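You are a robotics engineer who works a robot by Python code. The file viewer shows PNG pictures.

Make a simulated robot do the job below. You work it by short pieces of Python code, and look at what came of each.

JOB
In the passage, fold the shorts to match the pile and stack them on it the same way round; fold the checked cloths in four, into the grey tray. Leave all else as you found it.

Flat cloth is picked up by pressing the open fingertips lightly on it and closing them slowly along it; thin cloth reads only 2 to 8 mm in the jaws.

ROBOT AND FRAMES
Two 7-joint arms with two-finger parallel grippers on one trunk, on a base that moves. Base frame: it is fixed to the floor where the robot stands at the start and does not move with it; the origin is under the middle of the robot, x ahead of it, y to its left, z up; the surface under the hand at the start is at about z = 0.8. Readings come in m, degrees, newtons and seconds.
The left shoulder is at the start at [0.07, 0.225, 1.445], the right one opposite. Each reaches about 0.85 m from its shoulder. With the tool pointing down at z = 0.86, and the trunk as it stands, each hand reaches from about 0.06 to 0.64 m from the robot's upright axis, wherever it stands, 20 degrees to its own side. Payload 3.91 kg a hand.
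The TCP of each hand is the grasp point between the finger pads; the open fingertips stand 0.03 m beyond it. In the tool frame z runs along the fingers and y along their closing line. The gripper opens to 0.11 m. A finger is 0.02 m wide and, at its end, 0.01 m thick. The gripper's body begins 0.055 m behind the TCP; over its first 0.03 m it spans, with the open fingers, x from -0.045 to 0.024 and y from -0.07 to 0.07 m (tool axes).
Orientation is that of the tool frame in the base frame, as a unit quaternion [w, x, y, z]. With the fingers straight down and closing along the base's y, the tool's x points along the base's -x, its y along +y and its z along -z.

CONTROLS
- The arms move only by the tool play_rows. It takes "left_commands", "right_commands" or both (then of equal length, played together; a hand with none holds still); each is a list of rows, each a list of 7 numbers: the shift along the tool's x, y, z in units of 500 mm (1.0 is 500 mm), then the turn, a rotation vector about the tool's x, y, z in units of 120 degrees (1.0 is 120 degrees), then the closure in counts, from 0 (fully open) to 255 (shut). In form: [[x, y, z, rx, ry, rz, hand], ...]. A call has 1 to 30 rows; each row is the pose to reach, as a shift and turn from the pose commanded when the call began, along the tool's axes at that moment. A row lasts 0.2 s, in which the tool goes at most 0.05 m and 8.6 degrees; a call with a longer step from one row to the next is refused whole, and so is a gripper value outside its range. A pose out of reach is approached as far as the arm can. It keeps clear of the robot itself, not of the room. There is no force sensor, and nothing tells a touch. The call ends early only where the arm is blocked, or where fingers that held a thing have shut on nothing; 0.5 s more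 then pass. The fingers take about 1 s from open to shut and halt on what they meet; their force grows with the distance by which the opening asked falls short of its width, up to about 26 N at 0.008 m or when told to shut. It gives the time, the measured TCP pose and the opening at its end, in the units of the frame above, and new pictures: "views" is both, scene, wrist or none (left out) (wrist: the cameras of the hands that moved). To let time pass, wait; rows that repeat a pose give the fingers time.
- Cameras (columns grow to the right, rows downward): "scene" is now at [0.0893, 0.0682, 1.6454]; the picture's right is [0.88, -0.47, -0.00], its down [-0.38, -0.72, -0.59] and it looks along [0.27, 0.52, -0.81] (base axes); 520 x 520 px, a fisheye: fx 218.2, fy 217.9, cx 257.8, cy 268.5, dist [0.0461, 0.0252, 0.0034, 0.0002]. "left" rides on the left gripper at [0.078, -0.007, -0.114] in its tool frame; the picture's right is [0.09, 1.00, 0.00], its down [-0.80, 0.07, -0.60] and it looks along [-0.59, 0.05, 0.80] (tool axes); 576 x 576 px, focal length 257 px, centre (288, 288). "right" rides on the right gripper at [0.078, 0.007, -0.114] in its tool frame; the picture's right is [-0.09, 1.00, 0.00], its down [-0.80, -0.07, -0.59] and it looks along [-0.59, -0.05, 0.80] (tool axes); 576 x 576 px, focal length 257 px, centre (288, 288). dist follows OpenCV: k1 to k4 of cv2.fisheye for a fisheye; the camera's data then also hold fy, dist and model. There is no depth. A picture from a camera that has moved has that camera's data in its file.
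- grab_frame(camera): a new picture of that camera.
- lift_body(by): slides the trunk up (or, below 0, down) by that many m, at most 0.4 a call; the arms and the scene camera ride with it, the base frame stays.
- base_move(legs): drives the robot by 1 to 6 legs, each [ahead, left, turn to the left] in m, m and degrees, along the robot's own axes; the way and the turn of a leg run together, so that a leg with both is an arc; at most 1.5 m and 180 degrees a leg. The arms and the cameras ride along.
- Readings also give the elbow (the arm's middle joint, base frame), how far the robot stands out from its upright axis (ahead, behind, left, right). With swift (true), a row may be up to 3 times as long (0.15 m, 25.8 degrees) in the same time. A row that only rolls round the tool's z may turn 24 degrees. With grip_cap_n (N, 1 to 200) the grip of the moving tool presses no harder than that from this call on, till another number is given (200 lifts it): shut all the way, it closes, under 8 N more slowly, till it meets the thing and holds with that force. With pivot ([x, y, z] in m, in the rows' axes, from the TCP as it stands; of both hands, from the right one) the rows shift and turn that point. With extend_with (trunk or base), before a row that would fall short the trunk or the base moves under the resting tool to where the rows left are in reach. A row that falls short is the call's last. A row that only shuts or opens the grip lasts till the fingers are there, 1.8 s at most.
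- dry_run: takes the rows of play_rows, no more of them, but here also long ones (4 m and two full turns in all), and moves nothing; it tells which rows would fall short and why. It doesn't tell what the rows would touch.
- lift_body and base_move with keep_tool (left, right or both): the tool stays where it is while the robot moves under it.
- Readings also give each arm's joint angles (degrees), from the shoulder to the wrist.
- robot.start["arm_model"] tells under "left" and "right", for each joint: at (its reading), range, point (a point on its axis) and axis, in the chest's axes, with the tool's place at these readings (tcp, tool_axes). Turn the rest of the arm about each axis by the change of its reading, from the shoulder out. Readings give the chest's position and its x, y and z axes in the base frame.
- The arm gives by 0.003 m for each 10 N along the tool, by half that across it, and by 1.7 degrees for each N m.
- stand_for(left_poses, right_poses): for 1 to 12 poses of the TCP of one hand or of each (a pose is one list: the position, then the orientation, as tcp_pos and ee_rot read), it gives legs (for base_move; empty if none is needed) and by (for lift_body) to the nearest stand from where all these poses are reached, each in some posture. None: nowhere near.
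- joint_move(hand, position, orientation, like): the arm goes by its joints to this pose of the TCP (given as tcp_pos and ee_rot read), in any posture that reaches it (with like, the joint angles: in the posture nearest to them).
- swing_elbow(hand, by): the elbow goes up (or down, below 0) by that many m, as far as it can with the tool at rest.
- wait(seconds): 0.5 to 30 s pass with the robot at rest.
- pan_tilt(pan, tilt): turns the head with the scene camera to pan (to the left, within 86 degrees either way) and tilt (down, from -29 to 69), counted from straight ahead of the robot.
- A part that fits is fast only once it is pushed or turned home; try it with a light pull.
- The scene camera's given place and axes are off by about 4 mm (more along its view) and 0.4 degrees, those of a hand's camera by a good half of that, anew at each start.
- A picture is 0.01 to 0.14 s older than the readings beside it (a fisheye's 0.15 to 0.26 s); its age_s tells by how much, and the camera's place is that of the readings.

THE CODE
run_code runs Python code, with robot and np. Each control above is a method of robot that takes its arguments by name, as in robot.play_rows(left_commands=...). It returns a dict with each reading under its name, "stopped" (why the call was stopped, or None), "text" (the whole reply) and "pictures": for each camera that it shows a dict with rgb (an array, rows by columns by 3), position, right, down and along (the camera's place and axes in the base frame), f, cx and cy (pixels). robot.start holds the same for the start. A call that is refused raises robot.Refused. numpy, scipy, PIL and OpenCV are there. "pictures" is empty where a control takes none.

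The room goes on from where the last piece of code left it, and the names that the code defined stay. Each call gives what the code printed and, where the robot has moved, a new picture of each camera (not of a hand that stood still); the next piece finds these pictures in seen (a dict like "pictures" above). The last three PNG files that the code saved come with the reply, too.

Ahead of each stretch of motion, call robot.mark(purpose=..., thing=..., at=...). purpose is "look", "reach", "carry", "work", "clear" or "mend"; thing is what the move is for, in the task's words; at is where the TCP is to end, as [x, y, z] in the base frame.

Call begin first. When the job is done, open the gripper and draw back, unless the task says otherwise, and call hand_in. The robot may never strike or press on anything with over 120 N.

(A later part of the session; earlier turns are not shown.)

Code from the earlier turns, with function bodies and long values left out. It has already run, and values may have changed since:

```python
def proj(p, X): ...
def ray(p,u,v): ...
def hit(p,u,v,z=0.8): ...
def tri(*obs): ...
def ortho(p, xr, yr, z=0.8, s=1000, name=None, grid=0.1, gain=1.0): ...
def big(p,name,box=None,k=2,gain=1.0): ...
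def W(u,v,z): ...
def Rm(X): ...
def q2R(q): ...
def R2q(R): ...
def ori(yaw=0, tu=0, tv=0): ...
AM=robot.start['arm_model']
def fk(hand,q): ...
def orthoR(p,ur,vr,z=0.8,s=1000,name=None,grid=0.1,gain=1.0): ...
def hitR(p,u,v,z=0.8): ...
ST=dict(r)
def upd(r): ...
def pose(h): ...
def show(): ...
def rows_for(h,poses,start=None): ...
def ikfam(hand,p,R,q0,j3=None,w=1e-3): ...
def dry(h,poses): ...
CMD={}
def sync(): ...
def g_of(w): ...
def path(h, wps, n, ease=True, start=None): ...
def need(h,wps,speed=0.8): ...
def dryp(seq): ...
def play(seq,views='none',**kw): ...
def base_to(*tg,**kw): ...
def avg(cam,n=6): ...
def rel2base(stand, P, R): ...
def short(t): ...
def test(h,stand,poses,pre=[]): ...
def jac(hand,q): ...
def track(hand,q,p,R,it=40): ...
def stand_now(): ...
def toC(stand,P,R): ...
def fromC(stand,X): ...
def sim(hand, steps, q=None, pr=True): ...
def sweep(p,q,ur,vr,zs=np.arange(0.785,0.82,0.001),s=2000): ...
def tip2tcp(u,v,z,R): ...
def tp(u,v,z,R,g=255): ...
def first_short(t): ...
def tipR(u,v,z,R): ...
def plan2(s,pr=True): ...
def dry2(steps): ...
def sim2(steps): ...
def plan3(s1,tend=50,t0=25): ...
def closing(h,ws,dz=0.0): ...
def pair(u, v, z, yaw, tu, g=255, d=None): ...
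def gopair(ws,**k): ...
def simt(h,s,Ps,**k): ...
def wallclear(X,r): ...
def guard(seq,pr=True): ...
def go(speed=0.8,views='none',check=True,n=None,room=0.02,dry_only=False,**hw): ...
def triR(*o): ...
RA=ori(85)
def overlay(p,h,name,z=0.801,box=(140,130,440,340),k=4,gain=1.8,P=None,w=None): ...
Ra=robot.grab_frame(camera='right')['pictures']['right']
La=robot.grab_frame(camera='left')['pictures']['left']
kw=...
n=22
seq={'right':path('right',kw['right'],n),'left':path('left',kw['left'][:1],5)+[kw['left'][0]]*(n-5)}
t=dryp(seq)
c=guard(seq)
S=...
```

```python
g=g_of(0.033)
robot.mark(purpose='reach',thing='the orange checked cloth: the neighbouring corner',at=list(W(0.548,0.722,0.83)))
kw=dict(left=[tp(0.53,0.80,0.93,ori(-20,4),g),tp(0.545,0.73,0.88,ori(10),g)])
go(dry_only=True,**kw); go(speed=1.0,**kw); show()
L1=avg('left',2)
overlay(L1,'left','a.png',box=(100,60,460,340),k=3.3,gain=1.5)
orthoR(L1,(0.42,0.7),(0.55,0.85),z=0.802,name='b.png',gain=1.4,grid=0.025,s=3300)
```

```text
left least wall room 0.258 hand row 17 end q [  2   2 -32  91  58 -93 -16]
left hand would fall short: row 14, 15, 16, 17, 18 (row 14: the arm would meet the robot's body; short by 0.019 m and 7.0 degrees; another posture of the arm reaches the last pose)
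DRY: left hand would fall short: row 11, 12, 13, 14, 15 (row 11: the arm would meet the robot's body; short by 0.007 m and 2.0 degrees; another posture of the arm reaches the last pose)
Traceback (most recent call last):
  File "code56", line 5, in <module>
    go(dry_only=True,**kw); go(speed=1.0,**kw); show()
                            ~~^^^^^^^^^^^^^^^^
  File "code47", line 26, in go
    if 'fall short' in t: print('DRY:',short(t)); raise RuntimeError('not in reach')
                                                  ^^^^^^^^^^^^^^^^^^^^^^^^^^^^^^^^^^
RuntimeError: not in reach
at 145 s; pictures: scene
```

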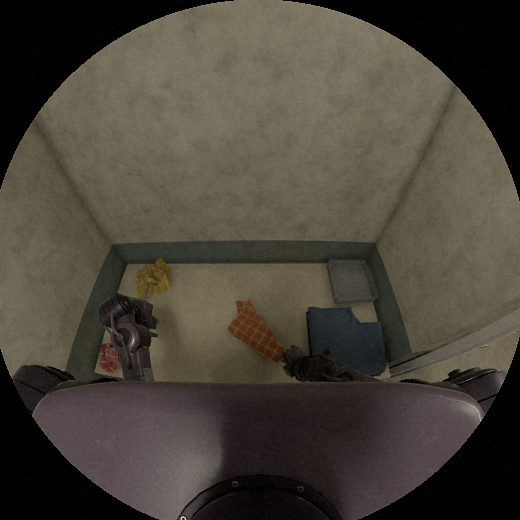

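```python
def postures(h,P,R,s=None,seeds=None):
    s=s or stand_now(); pc,Rc=toC(s,P,R); out=[]
    rng=np.random.default_rng(0); rg=np.array(AM[h]['range'])
    for i in range(60):
        q0=np.array([rng.uniform(-20,80),rng.uniform(-10,70),rng.uniform(-110,20),rng.uniform(50,120),rng.uniform(-75,75),rng.uniform(-100,-10),rng.uniform(-150,150)])
        q,e,pts=track(h,q0,pc,Rc,it=150)
        a,B,_,_=jac(h,q)
        if e<0.001 and (B*Rc.inv()).magnitude()<0.01: out.append((q,fromC(s,pts[3])))
    out.sort(key=lambda x:x[1][2]); return out
for q,e in postures('left',(0.545,0.73,0.90),ori(10))[::2]: print(q.round(0).astype(int),e.round(2))
```

```text
[ -4   1 -16  94 -17 -91  43] [0.21 0.85 1.11]
[ -4   1 -15  94 -20 -91  45] [0.21 0.85 1.11]
[ -4   1 -17  95  -9 -91  37] [0.21 0.85 1.11]
[ -3   1 -14  94 -24 -91  49] [0.21 0.85 1.11]
[ -3   0 -14  94 -26 -91  50] [0.21 0.85 1.11]
[ -3   0 -13  93 -30 -91  53] [0.21 0.85 1.11]
[ -3   0 -13  93 -33 -91  55] [0.21 0.85 1.11]
[ -1   1 -27  92  40 -91  -2] [0.22 0.85 1.11]
[  1   0 -30  90  54 -91 -14] [0.23 0.84 1.11]
[  1   0 -30  89  60 -91 -20] [0.23 0.84 1.11]
[  2  -1 -30  88  62 -91 -21] [0.24 0.84 1.11]
[  3  -1  -8  87 -66 -90  84] [0.24 0.84 1.11]
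[  3  -2 -31  86  70 -90 -29] [0.24 0.83 1.11]
[  4  -3 -31  85  76 -90 -35] [0.25 0.82 1.11]
[  5  -4 -31  84  79 -90 -38] [0.25 0.82 1.11]
[  5  -4 -30  83  81 -89 -40] [0.25 0.82 1.11]
[  5  -4 -30  83  82 -89 -41] [0.25 0.82 1.11]
[  5  -4 -30  83  82 -89 -41] [0.25 0.82 1.11]
[  5  -4 -30  83  82 -89 -41] [0.25 0.82 1.11]
[  5  -5 -30  83  83 -89 -42] [0.25 0.82 1.12]
[ 32  25 -55  83 -83 -50 138] [0.37 0.96 1.18]
[ 32  25 -56  83 -82 -49 138] [0.37 0.96 1.18]
[ 33  26 -57  83 -82 -48 139] [0.37 0.96 1.18]
[ 38  27 -65  84 -79 -43 142] [0.39 0.97 1.2 ]
[ 42  29 -71  85 -77 -39 144] [0.4  0.98 1.21]
[ 53  30 -86  86 -71 -30 150] [0.43 0.98 1.25]
[ 56  30 -90  87 -69 -28 152] [0.43 0.98 1.26]
at 145 s; pictures: none, as the robot has not moved
```

```python
def jmove(h,u,v,z,R,like,do=True):
    s=stand_now(); P=tipR(u,v,z,R); pc,Rc=toC(s,P,R); q1,e,_=track(h,like,pc,Rc,it=150); q0=np.array(ST[h+'_joint angles'])
    c=1; lo=9
    for t in np.linspace(0,1,11):
        a,B,pts,_=jac(h,q0+(q1-q0)*t); X=fromC(s,a)
        c=min(c,wallclear(fromC(s,pts[3]),0.06),wallclear(fromC(s,pts[5]),0.055),wallclear(X,0.03)); lo=min(lo,X[2])
        if not do: print(X.round(2),fromC(s,pts[3]).round(2))
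    print('q1',q1.round(0),'err',round(e,4),'room',round(c,3),'lowest',round(lo,3))
    if do and c>0.03 and e<0.002:
        r=upd(robot.joint_move(hand=h,position=list(W(*P)),orientation=R2q(R),like=list(q1))); CMD[h]=pose(h); return r
jmove('left',0.545,0.73,0.885,ori(-170),[50,30,-82,86,-72,-32,-32],do=False)
```

```text
[0.46 0.95 1.01] [0.11 0.81 1.13]
[0.55 0.89 1.03] [0.15 0.83 1.12]
[0.62 0.82 1.07] [0.19 0.84 1.11]
[0.66 0.74 1.1 ] [0.22 0.86 1.11]
[0.67 0.66 1.12] [0.26 0.88 1.12]
[0.66 0.6  1.11] [0.3  0.89 1.13]
[0.64 0.56 1.09] [0.33 0.91 1.14]
[0.61 0.55 1.04] [0.36 0.93 1.16]
[0.58 0.57 0.99] [0.38 0.95 1.19]
[0.56 0.64 0.95] [0.4  0.97 1.21]
[0.54 0.73 0.92] [0.42 0.98 1.24]
q1 [ 51.  30. -81.  88. -75. -32. -29.] err 0.0 room 0.161 lowest 0.918
at 145 s; pictures: none, as the robot has not moved
```

```python
r=jmove('left',0.545,0.73,0.885,ori(-170),[50,30,-82,86,-72,-32,-32]); show()
L1=avg('left',2)
overlay(L1,'left','a.png',box=(100,60,460,340),k=3.3,gain=1.5)
orthoR(L1,(0.42,0.7),(0.55,0.85),z=0.802,name='b.png',gain=1.4,grid=0.025,s=3300)
```

```text
q1 [ 51.  30. -81.  88. -75. -32. -29.] err 0.0 room 0.161 lowest 0.918
left room [0.5454 0.7306 0.9149] z [-0. -0. -1.] x [ 0.98  0.17 -0.  ] open 0.033 elbow [0.42 0.98 1.24] [50.9, 30.3, -81.6, 88.1, -74.9, -32.5, -28.9]
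right room [0.4092 0.5286 0.8613] z [ 0.37  0.37 -0.85] x [ 0.59 -0.8  -0.09] open 0.0023 elbow [0.17 0.19 1.2 ] [-11.9, 48.0, -55.0, 110.7, -1.7, -34.3, -53.6]
base [0.137 0.627] -0.2 chest z 1.4096 out [0.51, 0.26, 0.43, 0.52] stopped None t 148.4
at 148 s; pictures: scene, left, a.png, b.png
```

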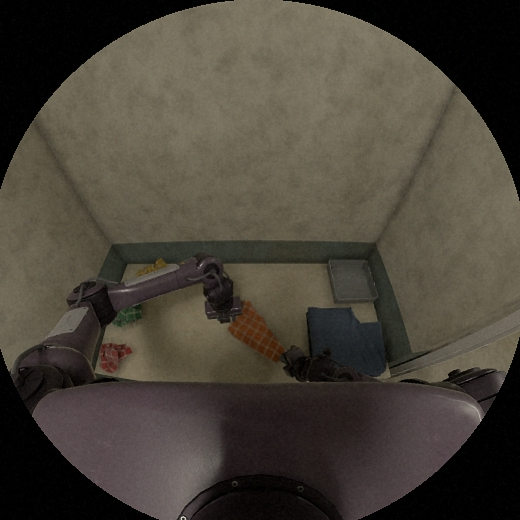

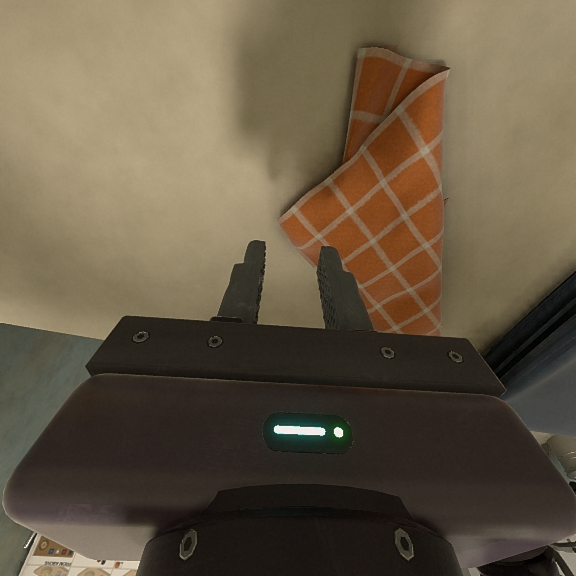

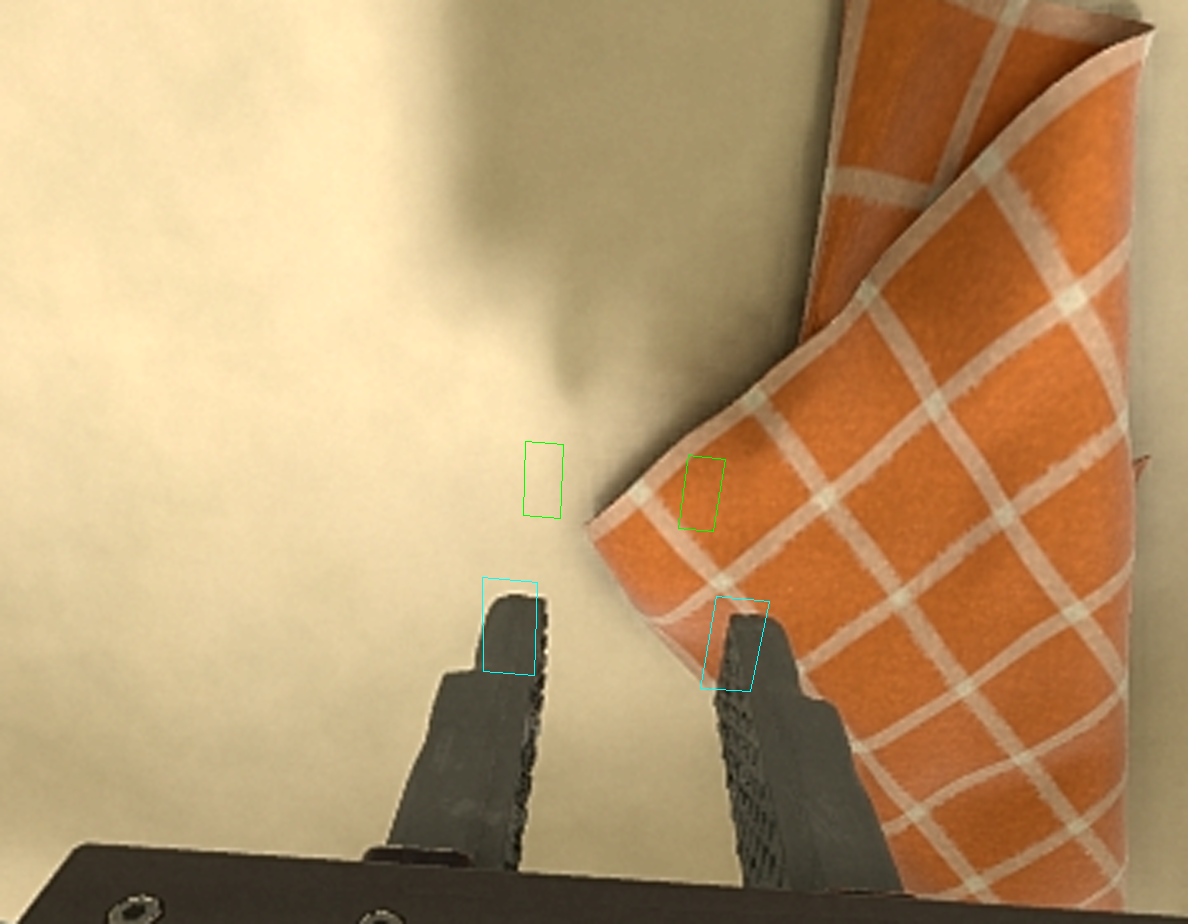

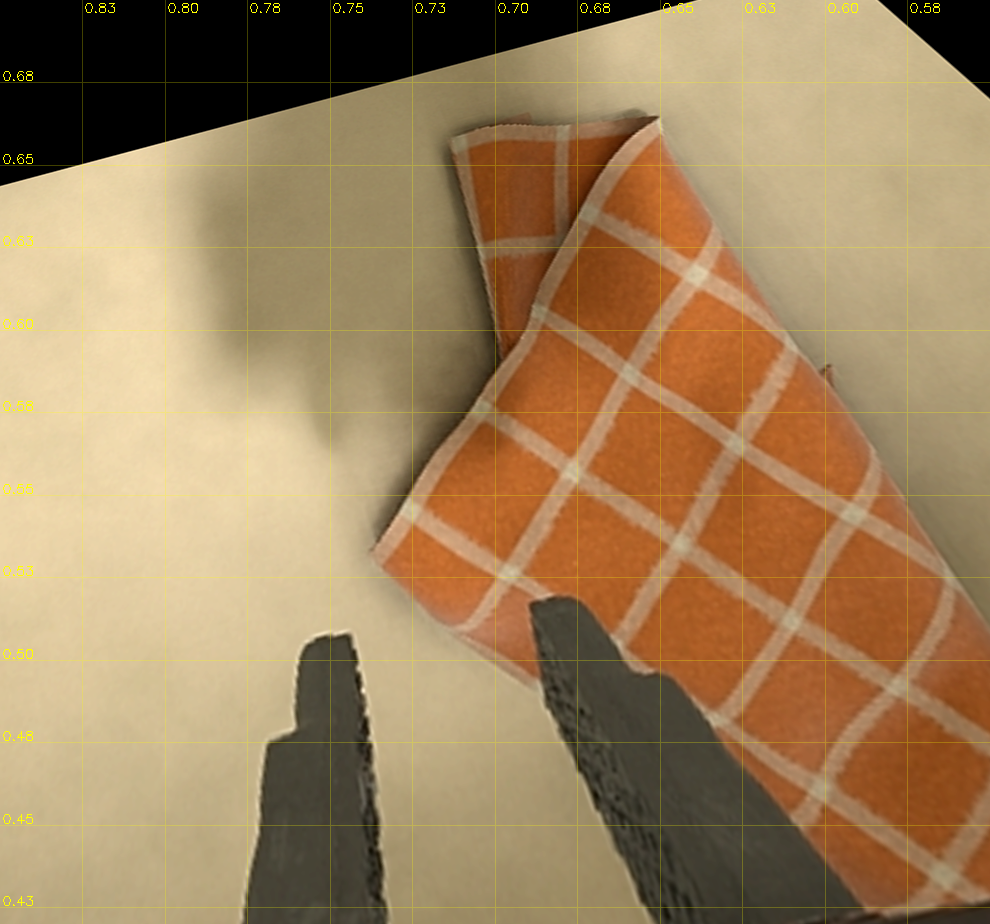

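```python
CAL={'left':(2.0,2.5),'right':(-1.0,-3.0)}
def grab(cam,n=1):
    p=avg(cam,n) if n>1 else dict(robot.grab_frame(camera=cam)['pictures'][cam])
    if cam in CAL: p['cx']+=CAL[cam][0]; p['cy']+=CAL[cam][1]
    return p
def corner_pose(tipuv,ddeg,w=0.033,cover=0.007):
    d=np.array([np.cos(np.radians(ddeg)),np.sin(np.radians(ddeg))]); return np.array(tipuv)+d*(cover+w/2)
c=corner_pose((0.537,0.739),-80,cover=0.002); print(c)
RB=ori(-170); g=g_of(0.033)
go(left=[tp(c[0],c[1],0.83,RB,g),tp(c[0],c[1],0.7985,RB,g)],speed=0.5); show()
L2=grab('left'); overlay(L2,'left','a.png',gain=1.5)
robot.mark(purpose='work',thing='the orange checked cloth: pinch the second corner',at=list(CMD['left'][0]))
r=play({'left':closing('left',[0.026,0.019,0.012,0])}); show()
overlay(grab('left'),'left','b.png',gain=1.5)
```

```text
[0.54021249 0.72078106]
left room [0.5408 0.7192 0.8311] z [ 0.   -0.01 -1.  ] x [ 0.98  0.17 -0.  ] open 0.0329 elbow [0.41 0.96 1.21] [45.6, 24.3, -86.6, 73.6, -60.0, -32.7, -40.8]
right room [0.4084 0.5285 0.8614] z [ 0.37  0.37 -0.85] x [ 0.59 -0.8  -0.09] open 0.0023 elbow [0.17 0.19 1.2 ] [-11.9, 47.9, -55.0, 110.6, -1.7, -34.3, -53.6]
base [0.137 0.627] -0.2 chest z 1.4098 out [0.5, 0.26, 0.4, 0.52] stopped None t 149.7
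left room [0.5411 0.7183 0.8311] z [ 0.   -0.01 -1.  ] x [0.99 0.17 0.  ] open 0.0035 elbow [0.41 0.96 1.21] [45.6, 24.5, -86.6, 73.9, -59.7, -32.6, -40.9]
right room [0.4091 0.5283 0.8612] z [ 0.37  0.37 -0.85] x [ 0.59 -0.8  -0.09] open 0.0023 elbow [0.17 0.19 1.2 ] [-11.8, 47.9, -55.0, 110.7, -1.8, -34.3, -53.6]
base [0.137 0.627] -0.2 chest z 1.4096 out [0.5, 0.26, 0.4, 0.52] stopped None t 156.2
at 156 s; pictures: scene, left, a.png, b.png
```

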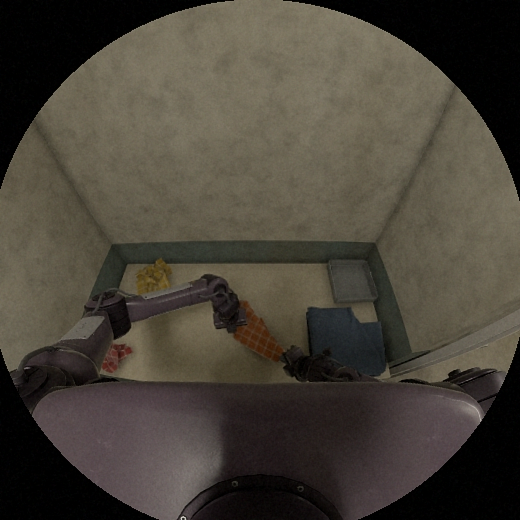

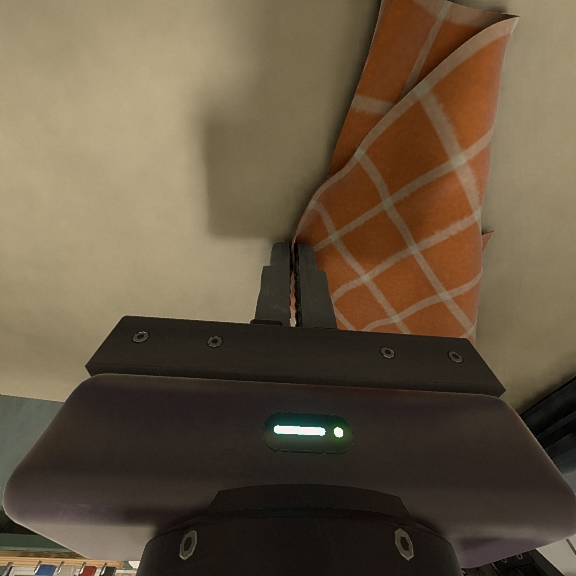

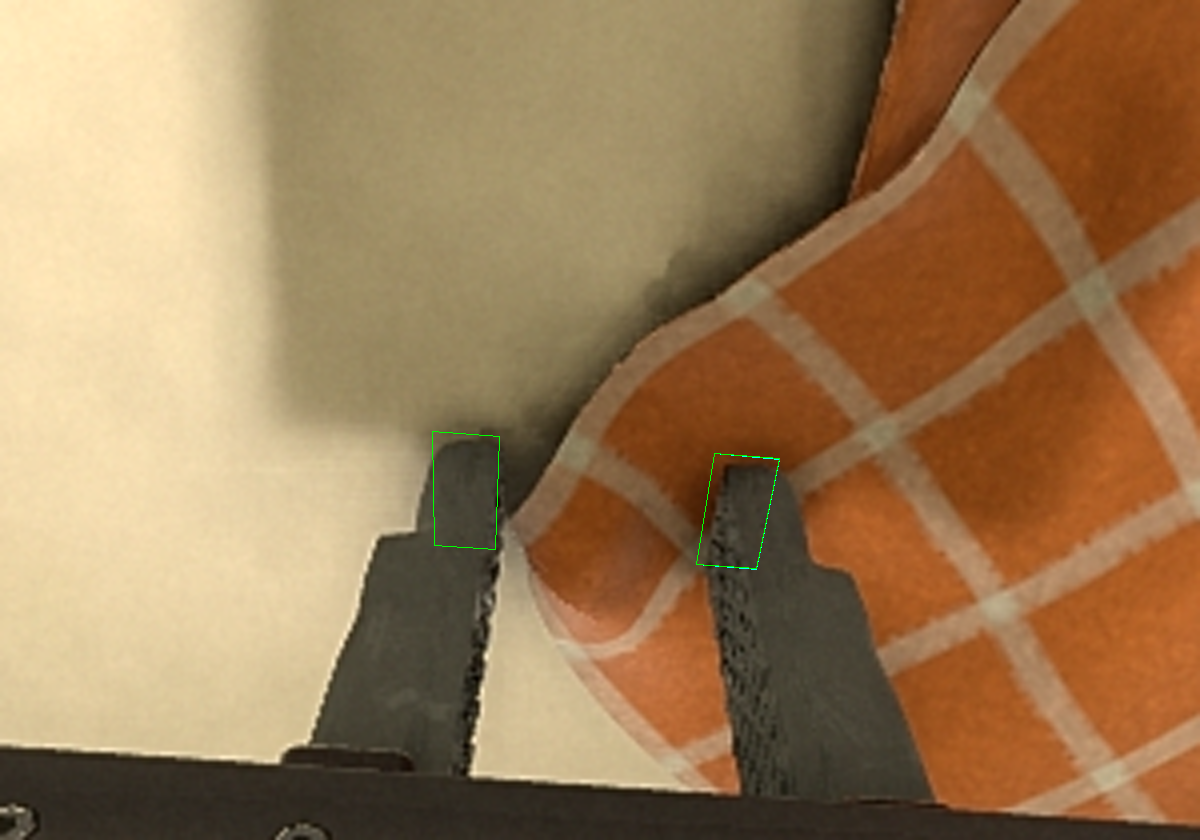

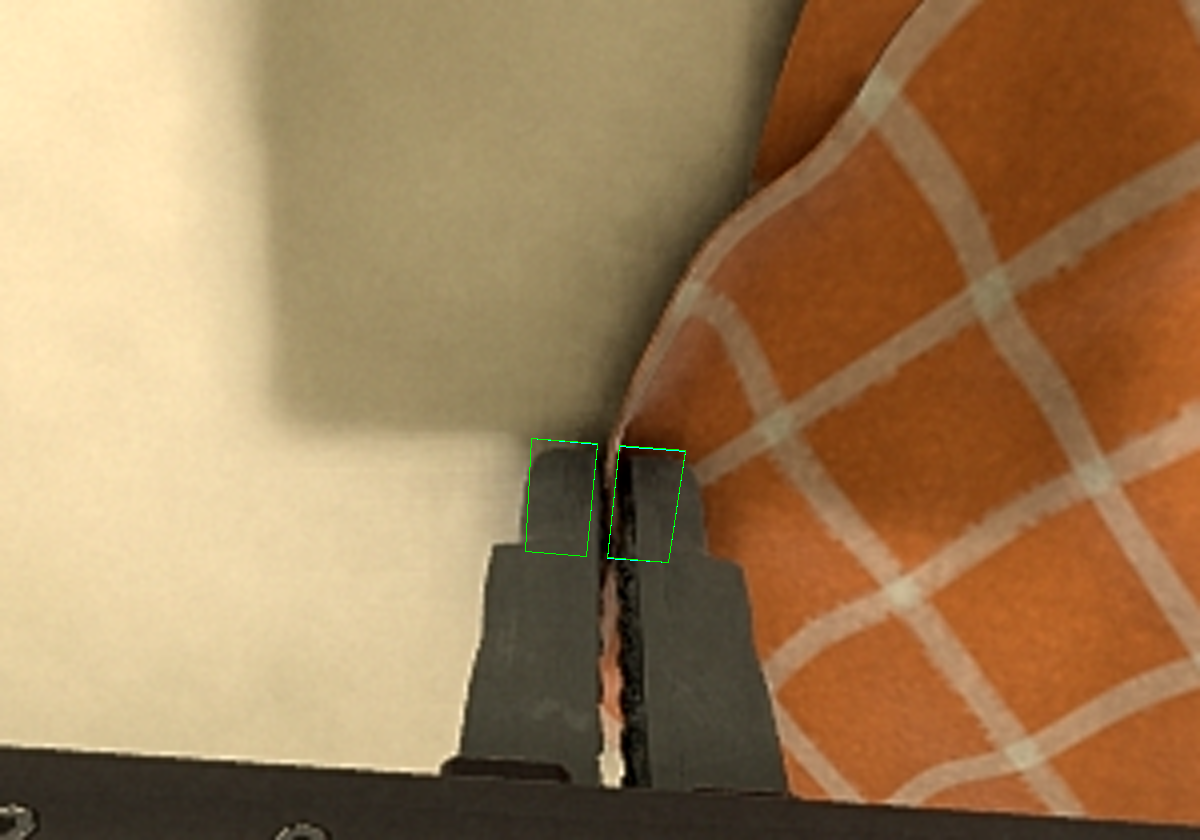

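```python
robot.mark(purpose='work',thing='the orange checked cloth: hang it open from two corners',at=list(W(0.53,0.78,1.10)))
def hold(u,v,z,d,tu,ti,gl=255,gr=255,yaw=0):
    e=np.array([-np.sin(np.radians(yaw)),np.cos(np.radians(yaw))])*d/2
    return tp(u+e[0],v+e[1],z,ori(-90+yaw,tu,-ti),gl),tp(u-e[0],v-e[1],z,ori(90+yaw,tu,ti),gr)
a=hold(0.52,0.655,0.94,0.21,15,15,yaw=-15); b=hold(0.54,0.67,1.08,0.214,25,22)
kw=dict(left=[tp(0.543,0.725,0.83,ori(-165)),(a[0][0],ori(-125,12,-12),255),b[0]],right=[tp(0.425,0.54,0.85,ori(122,22,22)),a[1],b[1]])
go(dry_only=True,**kw)
```

```text
left least wall room 0.105 elbow row 15 end q [ 36  75 -53 136 -52 -25  43]
   right least wall room 0.034 elbow row 15 end q [ 23  39 -35 131 -83 -47  50]
every row is in reach
at 156 s; pictures: scene
```

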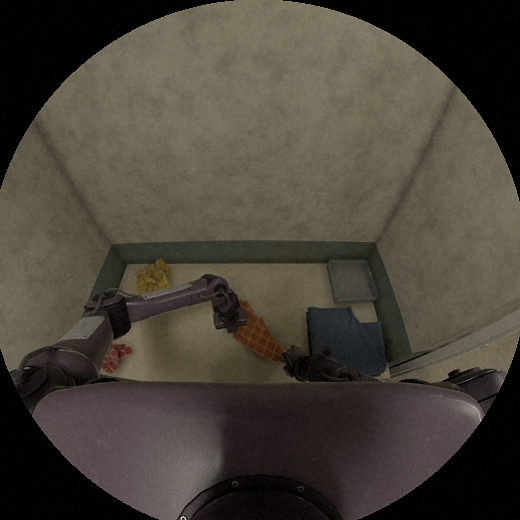

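```python
s=stand_now()
def simw(h,ws,q=None): return sim(h,[(s,Rm(w[0]),w[1]) for w in ws],q=q)
for tu,ti,vv in((35,0,0.68),(35,10,0.68),(45,10,0.70),(30,15,0.72)):
    print(tu,ti,vv)
    ws=[hold(0.52,0.66,0.94,0.21,20,ti,yaw=-15),hold(0.53,vv,1.08,0.214,tu,ti),hold(0.50,vv,1.03,0.214,tu,ti),hold(0.66,vv,0.89,0.214,tu-15,ti),hold(0.52,vv,0.81,0.214,tu,ti)]
    simw('right',[w[1] for w in ws]); simw('left',[w[0] for w in ws])
```

```text
35 0 0.68
  right [0.483 0.559 0.968] q [ -2  29 -53 119  16 -83 -32] err 0.000 elbow [0.21 0.27 1.14] wrist [0.36 0.51 1.14]
  right [0.513 0.573 1.105] q [ 21  36 -66 134   9 -96 -28] err 0.000 elbow [0.31 0.24 1.18] wrist [0.38 0.51 1.24]
  right [0.483 0.573 1.055] q [ 30  41 -82 132   4 -90 -10] err 0.000 elbow [0.33 0.22 1.2 ] wrist [0.36 0.5  1.21]
  right [0.65  0.573 0.918] q [ 13   8 -35  84  -7 -73 -47] err 0.000 elbow [0.29 0.37 1.12] wrist [0.53 0.52 1.1 ]
  right [0.503 0.573 0.835] q [ 10  26 -79  90  36 -54 -41] err 0.000 elbow [0.26 0.28 1.14] wrist [0.34 0.53 1.01]
  left [0.537 0.761 0.968] q [ 36  45 -67 112 -68 -56  29] err 0.000 elbow [0.35 1.05 1.23] wrist [0.5  0.81 1.2 ]
  left [0.513 0.787 1.105] q [ 77  52 -96 140 -83 -53  86] err 0.000 elbow [0.4  1.07 1.36] wrist [0.43 0.79 1.33]
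  left [0.483 0.787 1.055] q [  70   55 -105  139  -65  -65   72] err 0.000 elbow [0.38 1.08 1.34] wrist [0.41 0.81 1.28]
  left [0.65  0.787 0.918] q [  69   37 -107   88  -44  -30   44] err 0.000 elbow [0.44 1.01 1.32] wrist [0.59 0.81 1.17]
  left [0.503 0.787 0.835] q [  59   36 -136   99   11  -56   27] err 0.000 elbow [0.42 1.02 1.27] wrist [0.39 0.84 1.04]
35 10 0.68
  right [0.483 0.553 0.968] q [-16  23 -29 121 -24 -72 -13] err 0.000 elbow [0.15 0.29 1.14] wrist [0.38 0.46 1.15]
  right [0.513 0.568 1.104] q [ -4  28 -35 137 -26 -83 -18] err 0.000 elbow [0.2  0.27 1.14] wrist [0.38 0.47 1.24]
  right [0.483 0.568 1.054] q [ 21  48 -68 135 -18 -76   7] err 0.000 elbow [0.29 0.19 1.21] wrist [0.37 0.46 1.22]
  right [0.65  0.568 0.918] q [ 20  17 -38  83 -42 -58 -10] err 0.000 elbow [0.32 0.32 1.14] wrist [0.56 0.47 1.12]
  right [0.503 0.568 0.834] q [ 11  33 -79  94  22 -45 -26] err 0.000 elbow [0.26 0.25 1.15] wrist [0.35 0.48 1.01]
  left [0.537 0.767 0.968] q [ 33  54 -66 116 -50 -44  16] err 0.000 elbow [0.32 1.08 1.25] wrist [0.48 0.85 1.2 ]
  left [0.513 0.792 1.104] q [ 34  71 -56 143 -54 -50  43] err 0.000 elbow [0.28 1.13 1.32] wrist [0.41 0.87 1.31]
  left [0.483 0.792 1.054] q [ 21  76 -67 141 -16 -54  12] err 0.000 elbow [0.25 1.14 1.33] wrist [0.36 0.89 1.24]
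  left [0.65  0.792 0.918] q [ 36  43 -63  88 -46 -34  15] err 0.000 elbow [0.35 1.04 1.23] wrist [0.57 0.88 1.15]
  left [0.503 0.792 0.834] q [ 16  51 -84  99  17 -36 -13] err 0.000 elbow [0.27 1.07 1.22] wrist [0.35 0.87 1.03]
45 10 0.7
  right [0.483 0.553 0.968] q [-16  23 -29 121 -24 -72 -13] err 0.000 elbow [0.15 0.29 1.14] wrist [0.38 0.46 1.15]
  right [0.509 0.588 1.101] q [ 49  46 -95 136   2 -81   5] err 0.000 elbow [0.37 0.2  1.26] wrist [0.38 0.48 1.24]
  right [0.479 0.588 1.051] q [  72   35 -125  132    2  -81   30] err 0.000 elbow [0.44 0.24 1.32] wrist [0.37 0.49 1.21]
  right [0.645 0.588 0.916] q [ 46  29 -85  87 -28 -46  22] err 0.000 elbow [0.4  0.27 1.22] wrist [0.54 0.5  1.13]
  right [0.499 0.588 0.831] q [  42   23 -128   87   40  -56    3] err 0.000 elbow [0.39 0.3  1.19] wrist [0.34 0.49 0.99]
  left [0.537 0.767 0.968] q [ 33  54 -66 116 -50 -44  16] err 0.000 elbow [0.32 1.08 1.25] wrist [0.48 0.85 1.2 ]
  left [0.509 0.812 1.101] q [ 39  81 -88 141   6 -50  -2] err 0.024 elbow [0.25 1.14 1.36] wrist [0.36 0.91 1.24]
  left [0.479 0.812 1.051] q [ 29  78 -98 140  36 -47 -26] err 0.000 elbow [0.25 1.14 1.34] wrist [0.3 0.9 1.2]
  left [0.645 0.812 0.916] q [ 44  51 -83  95 -24 -32  14] err 0.000 elbow [0.35 1.07 1.27] wrist [0.53 0.89 1.13]
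  left [0.499 0.812 0.831] q [  24   50 -103   94   39  -31  -14] err 0.000 elbow [0.29 1.07 1.22] wrist [0.32 0.89 1.  ]
30 15 0.72
  right [0.483 0.551 0.967] q [-15  25 -25 121 -40 -65   1] err 0.000 elbow [0.15 0.28 1.14] wrist [0.4  0.43 1.15]
  right [0.515 0.606 1.105] q [ -8   4 -23 131 -56 -87 -10] err 0.000 elbow [0.18 0.39 1.11] wrist [0.41 0.49 1.24]
  right [0.485 0.606 1.055] q [  7  32 -47 130 -46 -75  15] err 0.000 elbow [0.25 0.25 1.15] wrist [0.4  0.48 1.22]
  right [0.652 0.605 0.918] q [ 25  13 -39  75 -51 -53  -2] err 0.000 elbow [0.35 0.34 1.15] wrist [0.59 0.49 1.12]
  right [0.505 0.606 0.835] q [ 12  30 -74  92   9 -44 -19] err 0.000 elbow [0.27 0.27 1.15] wrist [0.37 0.5  1.02]
  left [0.537 0.769 0.967] q [ 31  58 -66 116 -43 -38  12] err 0.000 elbow [0.31 1.09 1.26] wrist [0.47 0.87 1.19]
  left [0.515 0.834 1.105] q [ 32  86 -54 141 -43 -30  37] err 0.000 elbow [0.24 1.15 1.39] wrist [0.41 0.93 1.32]
  left [0.485 0.834 1.055] q [ 23  88 -63 140 -23 -35  22] err 0.000 elbow [0.23 1.15 1.39] wrist [0.38 0.94 1.27]
  left [0.652 0.835 0.918] q [ 39  47 -62  83 -51 -20  14] err 0.000 elbow [0.35 1.06 1.25] wrist [0.59 0.93 1.16]
  left [0.505 0.834 0.835] q [ 12  58 -74  99   2 -25  -6] err 0.000 elbow [0.25 1.09 1.24] wrist [0.38 0.93 1.04]
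at 156 s; pictures: none, as the robot has not moved
```

```python
a=hold(0.54,0.66,0.94,0.21,15,8,yaw=-15); b=hold(0.58,0.68,1.08,0.214,30,8)
kw=dict(left=[tp(0.545,0.725,0.83,ori(-165)),(a[0][0],ori(-125,12,-6),255),b[0]],right=[tp(0.428,0.54,0.85,ori(122,22,20)),a[1],b[1]])
go(dry_only=True,**kw); go(speed=0.7,room=0.05,**kw); show()
Sa=grab('scene',2); big(Sa,'a.png',box=(150,190,360,380),k=5,gain=2)
```

```text
left least wall room 0.141 elbow row 15 end q [ 44  59 -55 131 -73 -43  52]
   right least wall room 0.121 elbow row 0 end q [ -3   1 -18 126 -49 -92 -24]
every row is in reach
left room [0.5638 0.7904 1.1053] z [ 0.5  -0.13 -0.85] x [ 0.04  0.99 -0.13] open 0.0032 elbow [0.33 1.1  1.3 ] [44.2, 59.3, -56.2, 131.4, -73.2, -43.7, 53.0]
right room [0.5645 0.5683 1.1058] z [ 0.5   0.13 -0.86] x [ 0.04 -0.99 -0.13] open 0.0023 elbow [0.2  0.4  1.11] [-4.3, 2.1, -18.2, 126.8, -46.2, -91.3, -26.1]
base [0.137 0.627] -0.2 chest z 1.409 out [0.45, 0.26, 0.55, 0.29] stopped None t 160.9
at 161 s; pictures: scene, right, left, a.png
```

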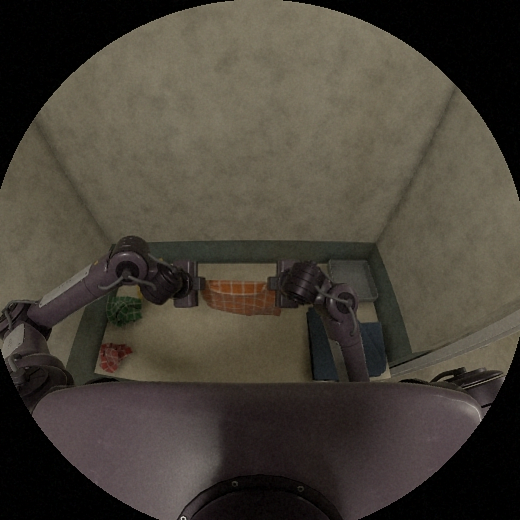

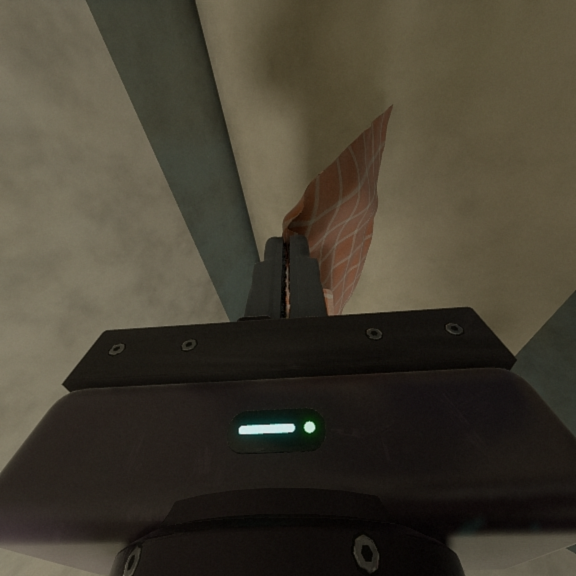

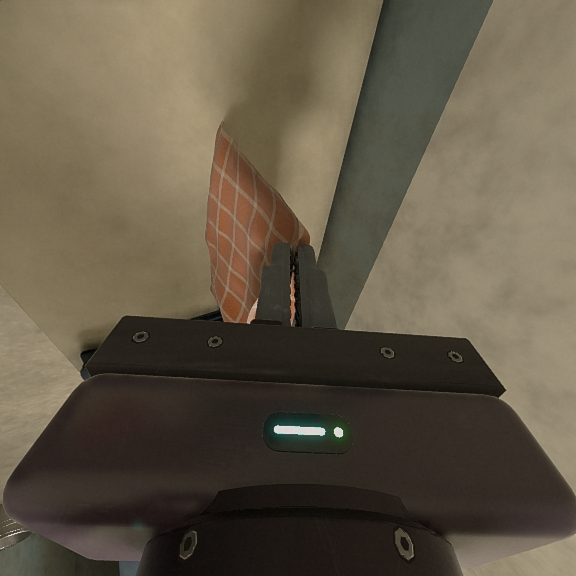

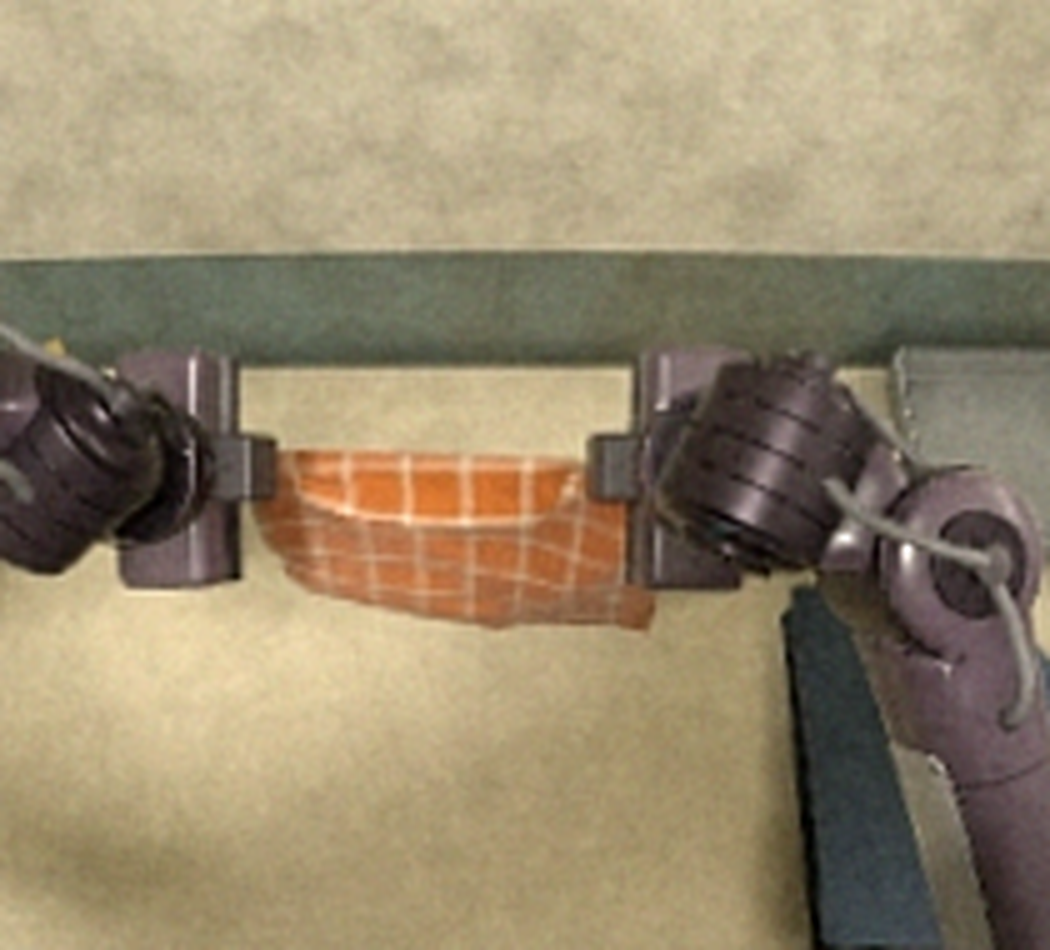

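```python
La=grab('left'); Ra=grab('right'); Sa=grab('scene',2)
big(La,'a.png',box=(170,90,370,340),k=4,gain=1.8); big(Ra,'b.png',box=(240,80,440,330),k=4,gain=2.2)
def find_corner(p,guess,rad=10,hue=(0,14)):
    pass
print('D',triR((Ra,392,104),(Sa,150+650/5,190+630/5)))
print('C',triR((La,221,121),(Sa,150+292/5,190+582/5)))
def tipof(h): p,R=pose(h); return Rm(p+R.apply([0,0,.03]))
print(tipof('left'),tipof('right'))
```

```text
D (array([0.5753, 0.5428, 0.8502]), [[0.2, 0.0], [0.0, -0.1]])
C (array([0.607 , 0.8112, 0.8685]), [[-0.9, -0.4], [0.1, -0.3]])
[0.5788395  0.78634818 1.07965638] [0.57940949 0.57225274 1.08010123]
at 161 s; pictures: a.png, b.png
```

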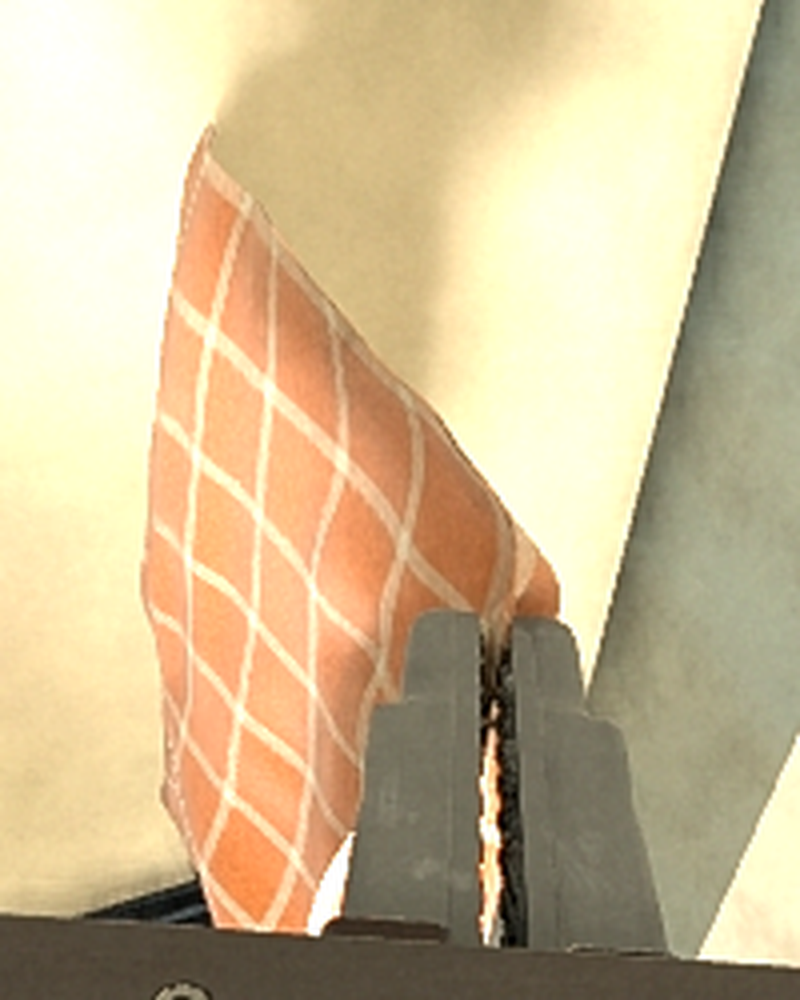

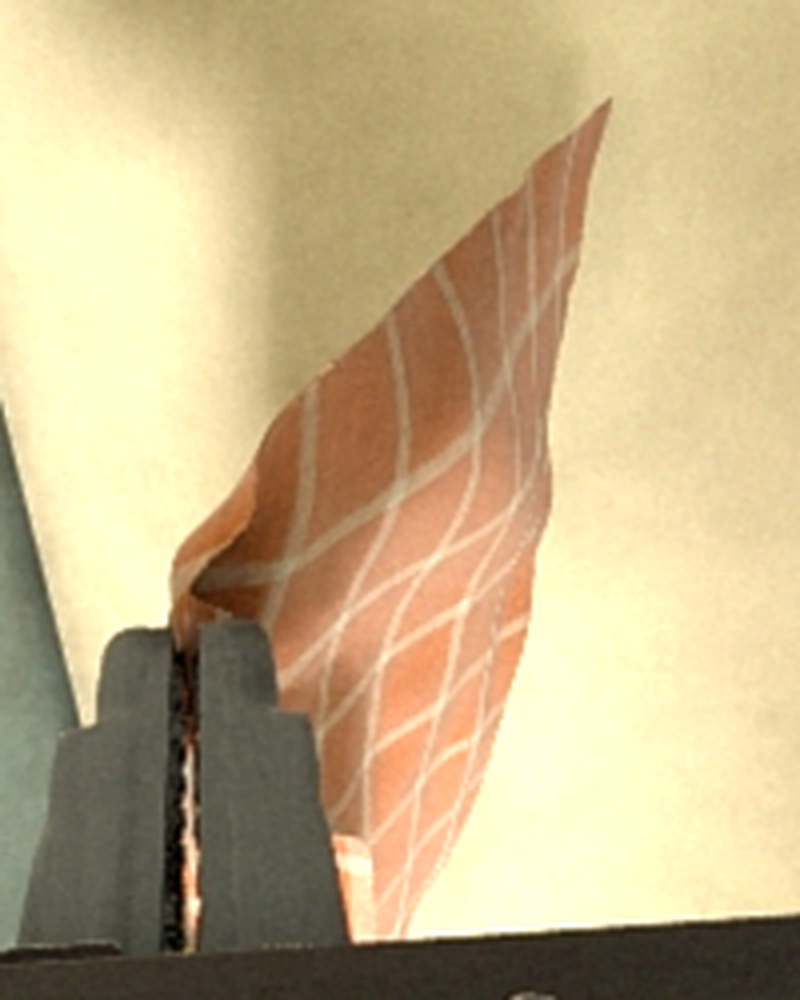

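```python
robot.mark(purpose='work',thing='the orange checked cloth: first fold',at=list(W(0.61,0.79,0.84)))
def gohold(ws,**k):
    ps=[hold(*w) for w in ws]; return go(left=[p[0] for p in ps],right=[p[1] for p in ps],**k)
ws=[(0.545,0.68,1.035,0.216,25,8),(0.605,0.68,1.005,0.216,20,8),(0.67,0.68,0.945,0.216,15,8),(0.74,0.68,0.888,0.216,12,8)]
gohold(ws,dry_only=True); gohold(ws,speed=0.5,room=0.02); show()
La=grab('left'); Ra=grab('right'); Sa=grab('scene',4)
orthoR(Sa,(0.45,0.87),(0.45,0.92),name='a.png',gain=2,grid=0.05,s=2200)
orthoR(La,(0.45,0.87),(0.45,0.92),name='b.png',gain=1.5,grid=0.05,s=2200)
orthoR(Ra,(0.45,0.87),(0.45,0.92),name='c.png',gain=1.8,grid=0.05,s=2200)
```

```text
left least wall room 0.069 hand row 9 end q [ 52  26 -66  55 -58 -25  11]
   right least wall room 0.069 hand row 9 end q [ 30  -1 -19  56 -34 -67 -39]
every row is in reach
left room [0.733  0.7908 0.9174] z [ 0.21 -0.14 -0.97] x [ 0.02  0.99 -0.14] open 0.0032 elbow [0.43 0.97 1.24] [51.3, 26.7, -64.9, 57.7, -58.1, -26.5, 11.4]
right room [0.7331 0.5671 0.9171] z [ 0.21  0.14 -0.97] x [ 0.01 -0.99 -0.14] open 0.0023 elbow [0.37 0.41 1.16] [29.2, -0.4, -18.8, 57.6, -34.6, -67.4, -38.5]
base [0.137 0.627] -0.2 chest z 1.409 out [0.64, 0.26, 0.42, 0.28] stopped None t 164.7
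at 165 s; pictures: scene, right, left, a.png, b.png, c.png
```

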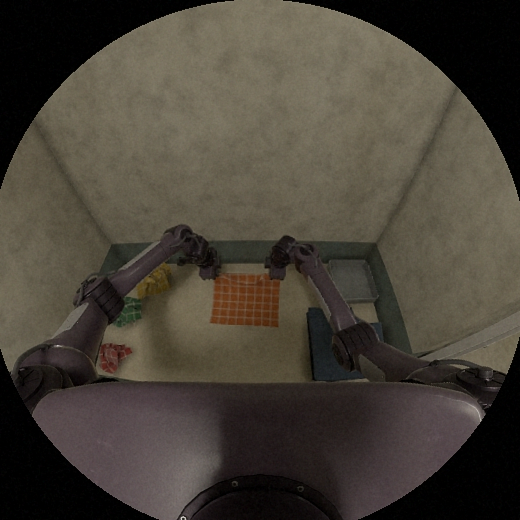

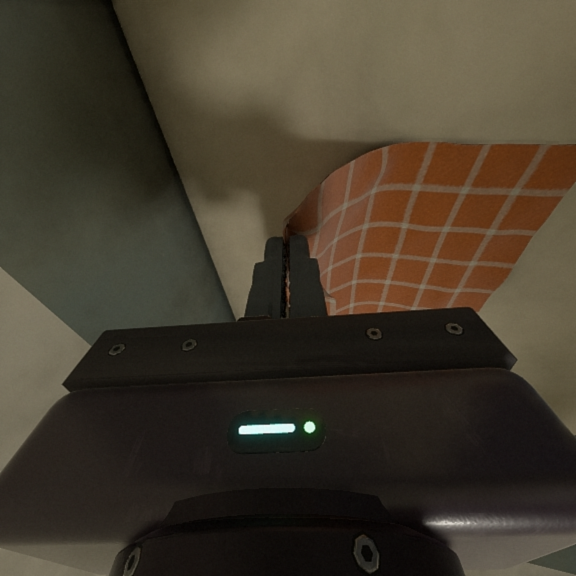

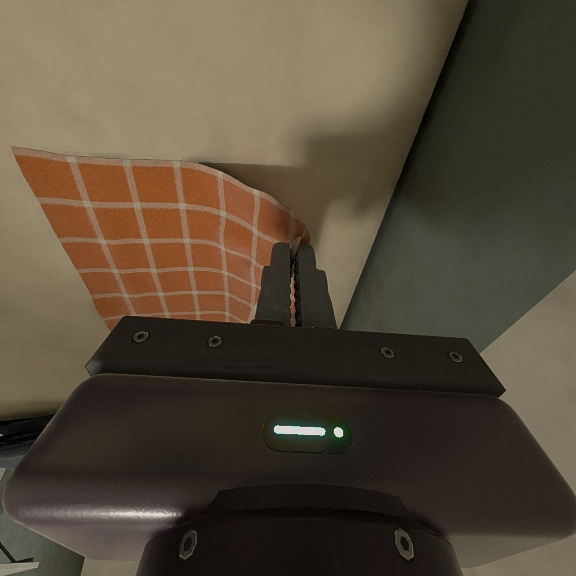

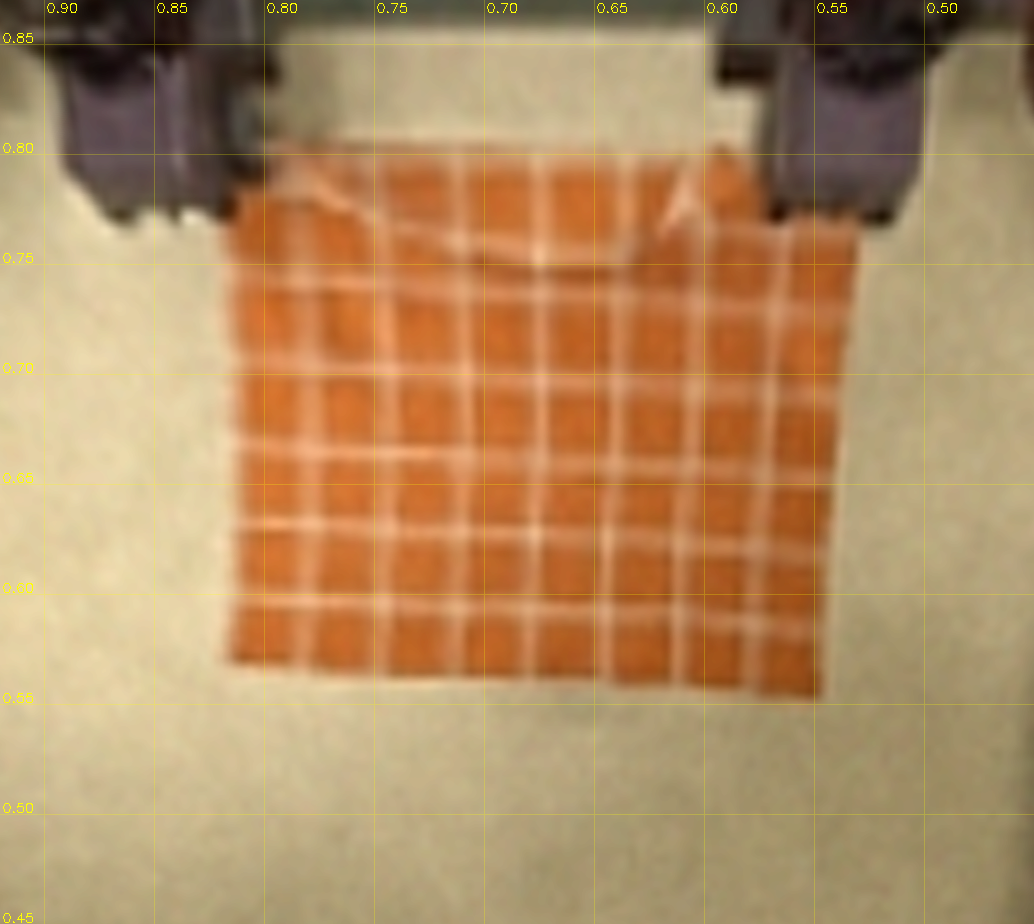

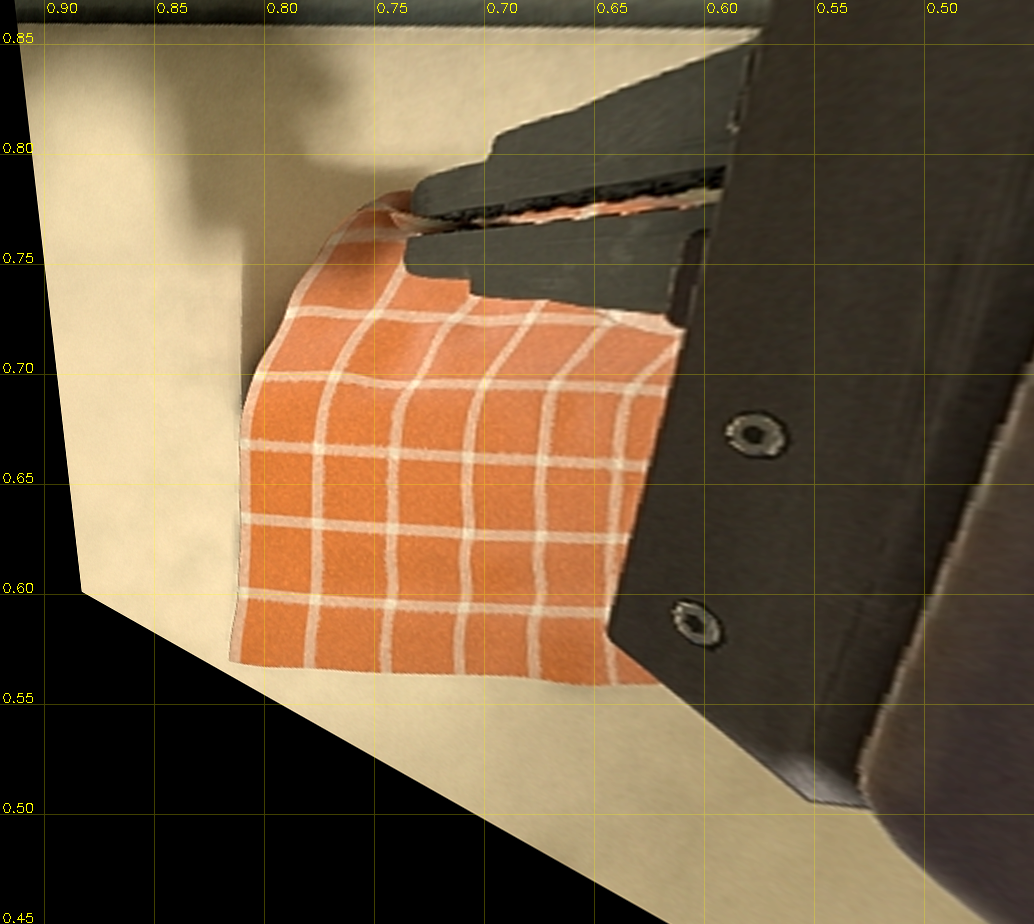

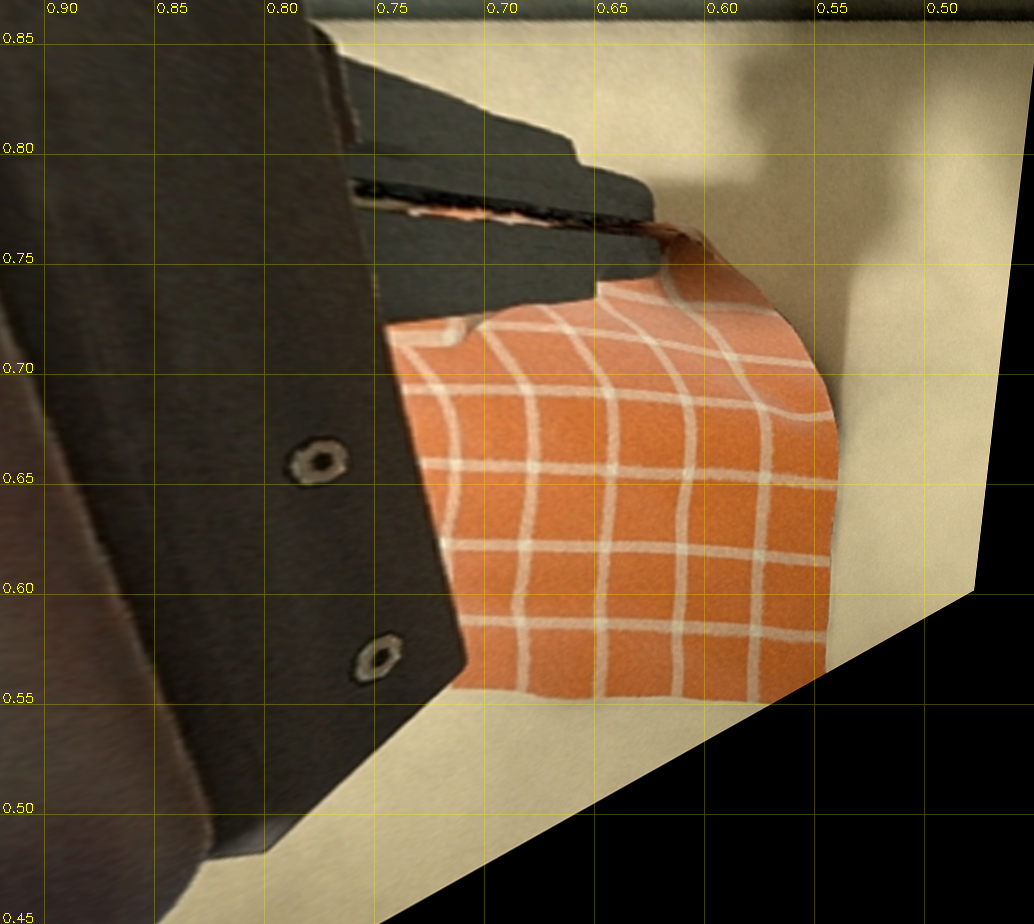

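```python
ws=[(0.70,0.68,0.89,0.216,18,8,255,255,-2),(0.645,0.68,0.865,0.216,25,6,255,255,-4),(0.607,0.68,0.826,0.216,32,5,255,255,-6)]
gohold(ws,speed=0.5,room=0.02); show()
La=grab('left'); Ra=grab('right'); Sa=grab('scene',4)
orthoR(Sa,(0.48,0.78),(0.48,0.88),z=0.805,name='a.png',gain=2,grid=0.025,s=2600)
big(La,'b.png',box=(100,90,480,340),k=3,gain=1.6); big(Ra,'c.png',box=(100,90,480,340),k=3,gain=1.9)
```

```text
left room [0.6023 0.789  0.8518] z [ 0.53 -0.08 -0.85] x [ 0.11  0.99 -0.03] open 0.0032 elbow [0.33 1.05 1.22] [32.9, 44.9, -84.3, 90.9, -6.8, -41.4, -3.3]
right room [0.5797 0.5694 0.852 ] z [ 0.53  0.09 -0.84] x [-0.06 -0.99 -0.14] open 0.0023 elbow [0.25 0.3  1.13] [8.0, 23.9, -57.8, 88.3, 9.8, -50.9, -30.7]
base [0.137 0.627] -0.2 chest z 1.409 out [0.49, 0.26, 0.49, 0.41] stopped None t 168.3
at 168 s; pictures: scene, right, left, a.png, b.png, c.png
```

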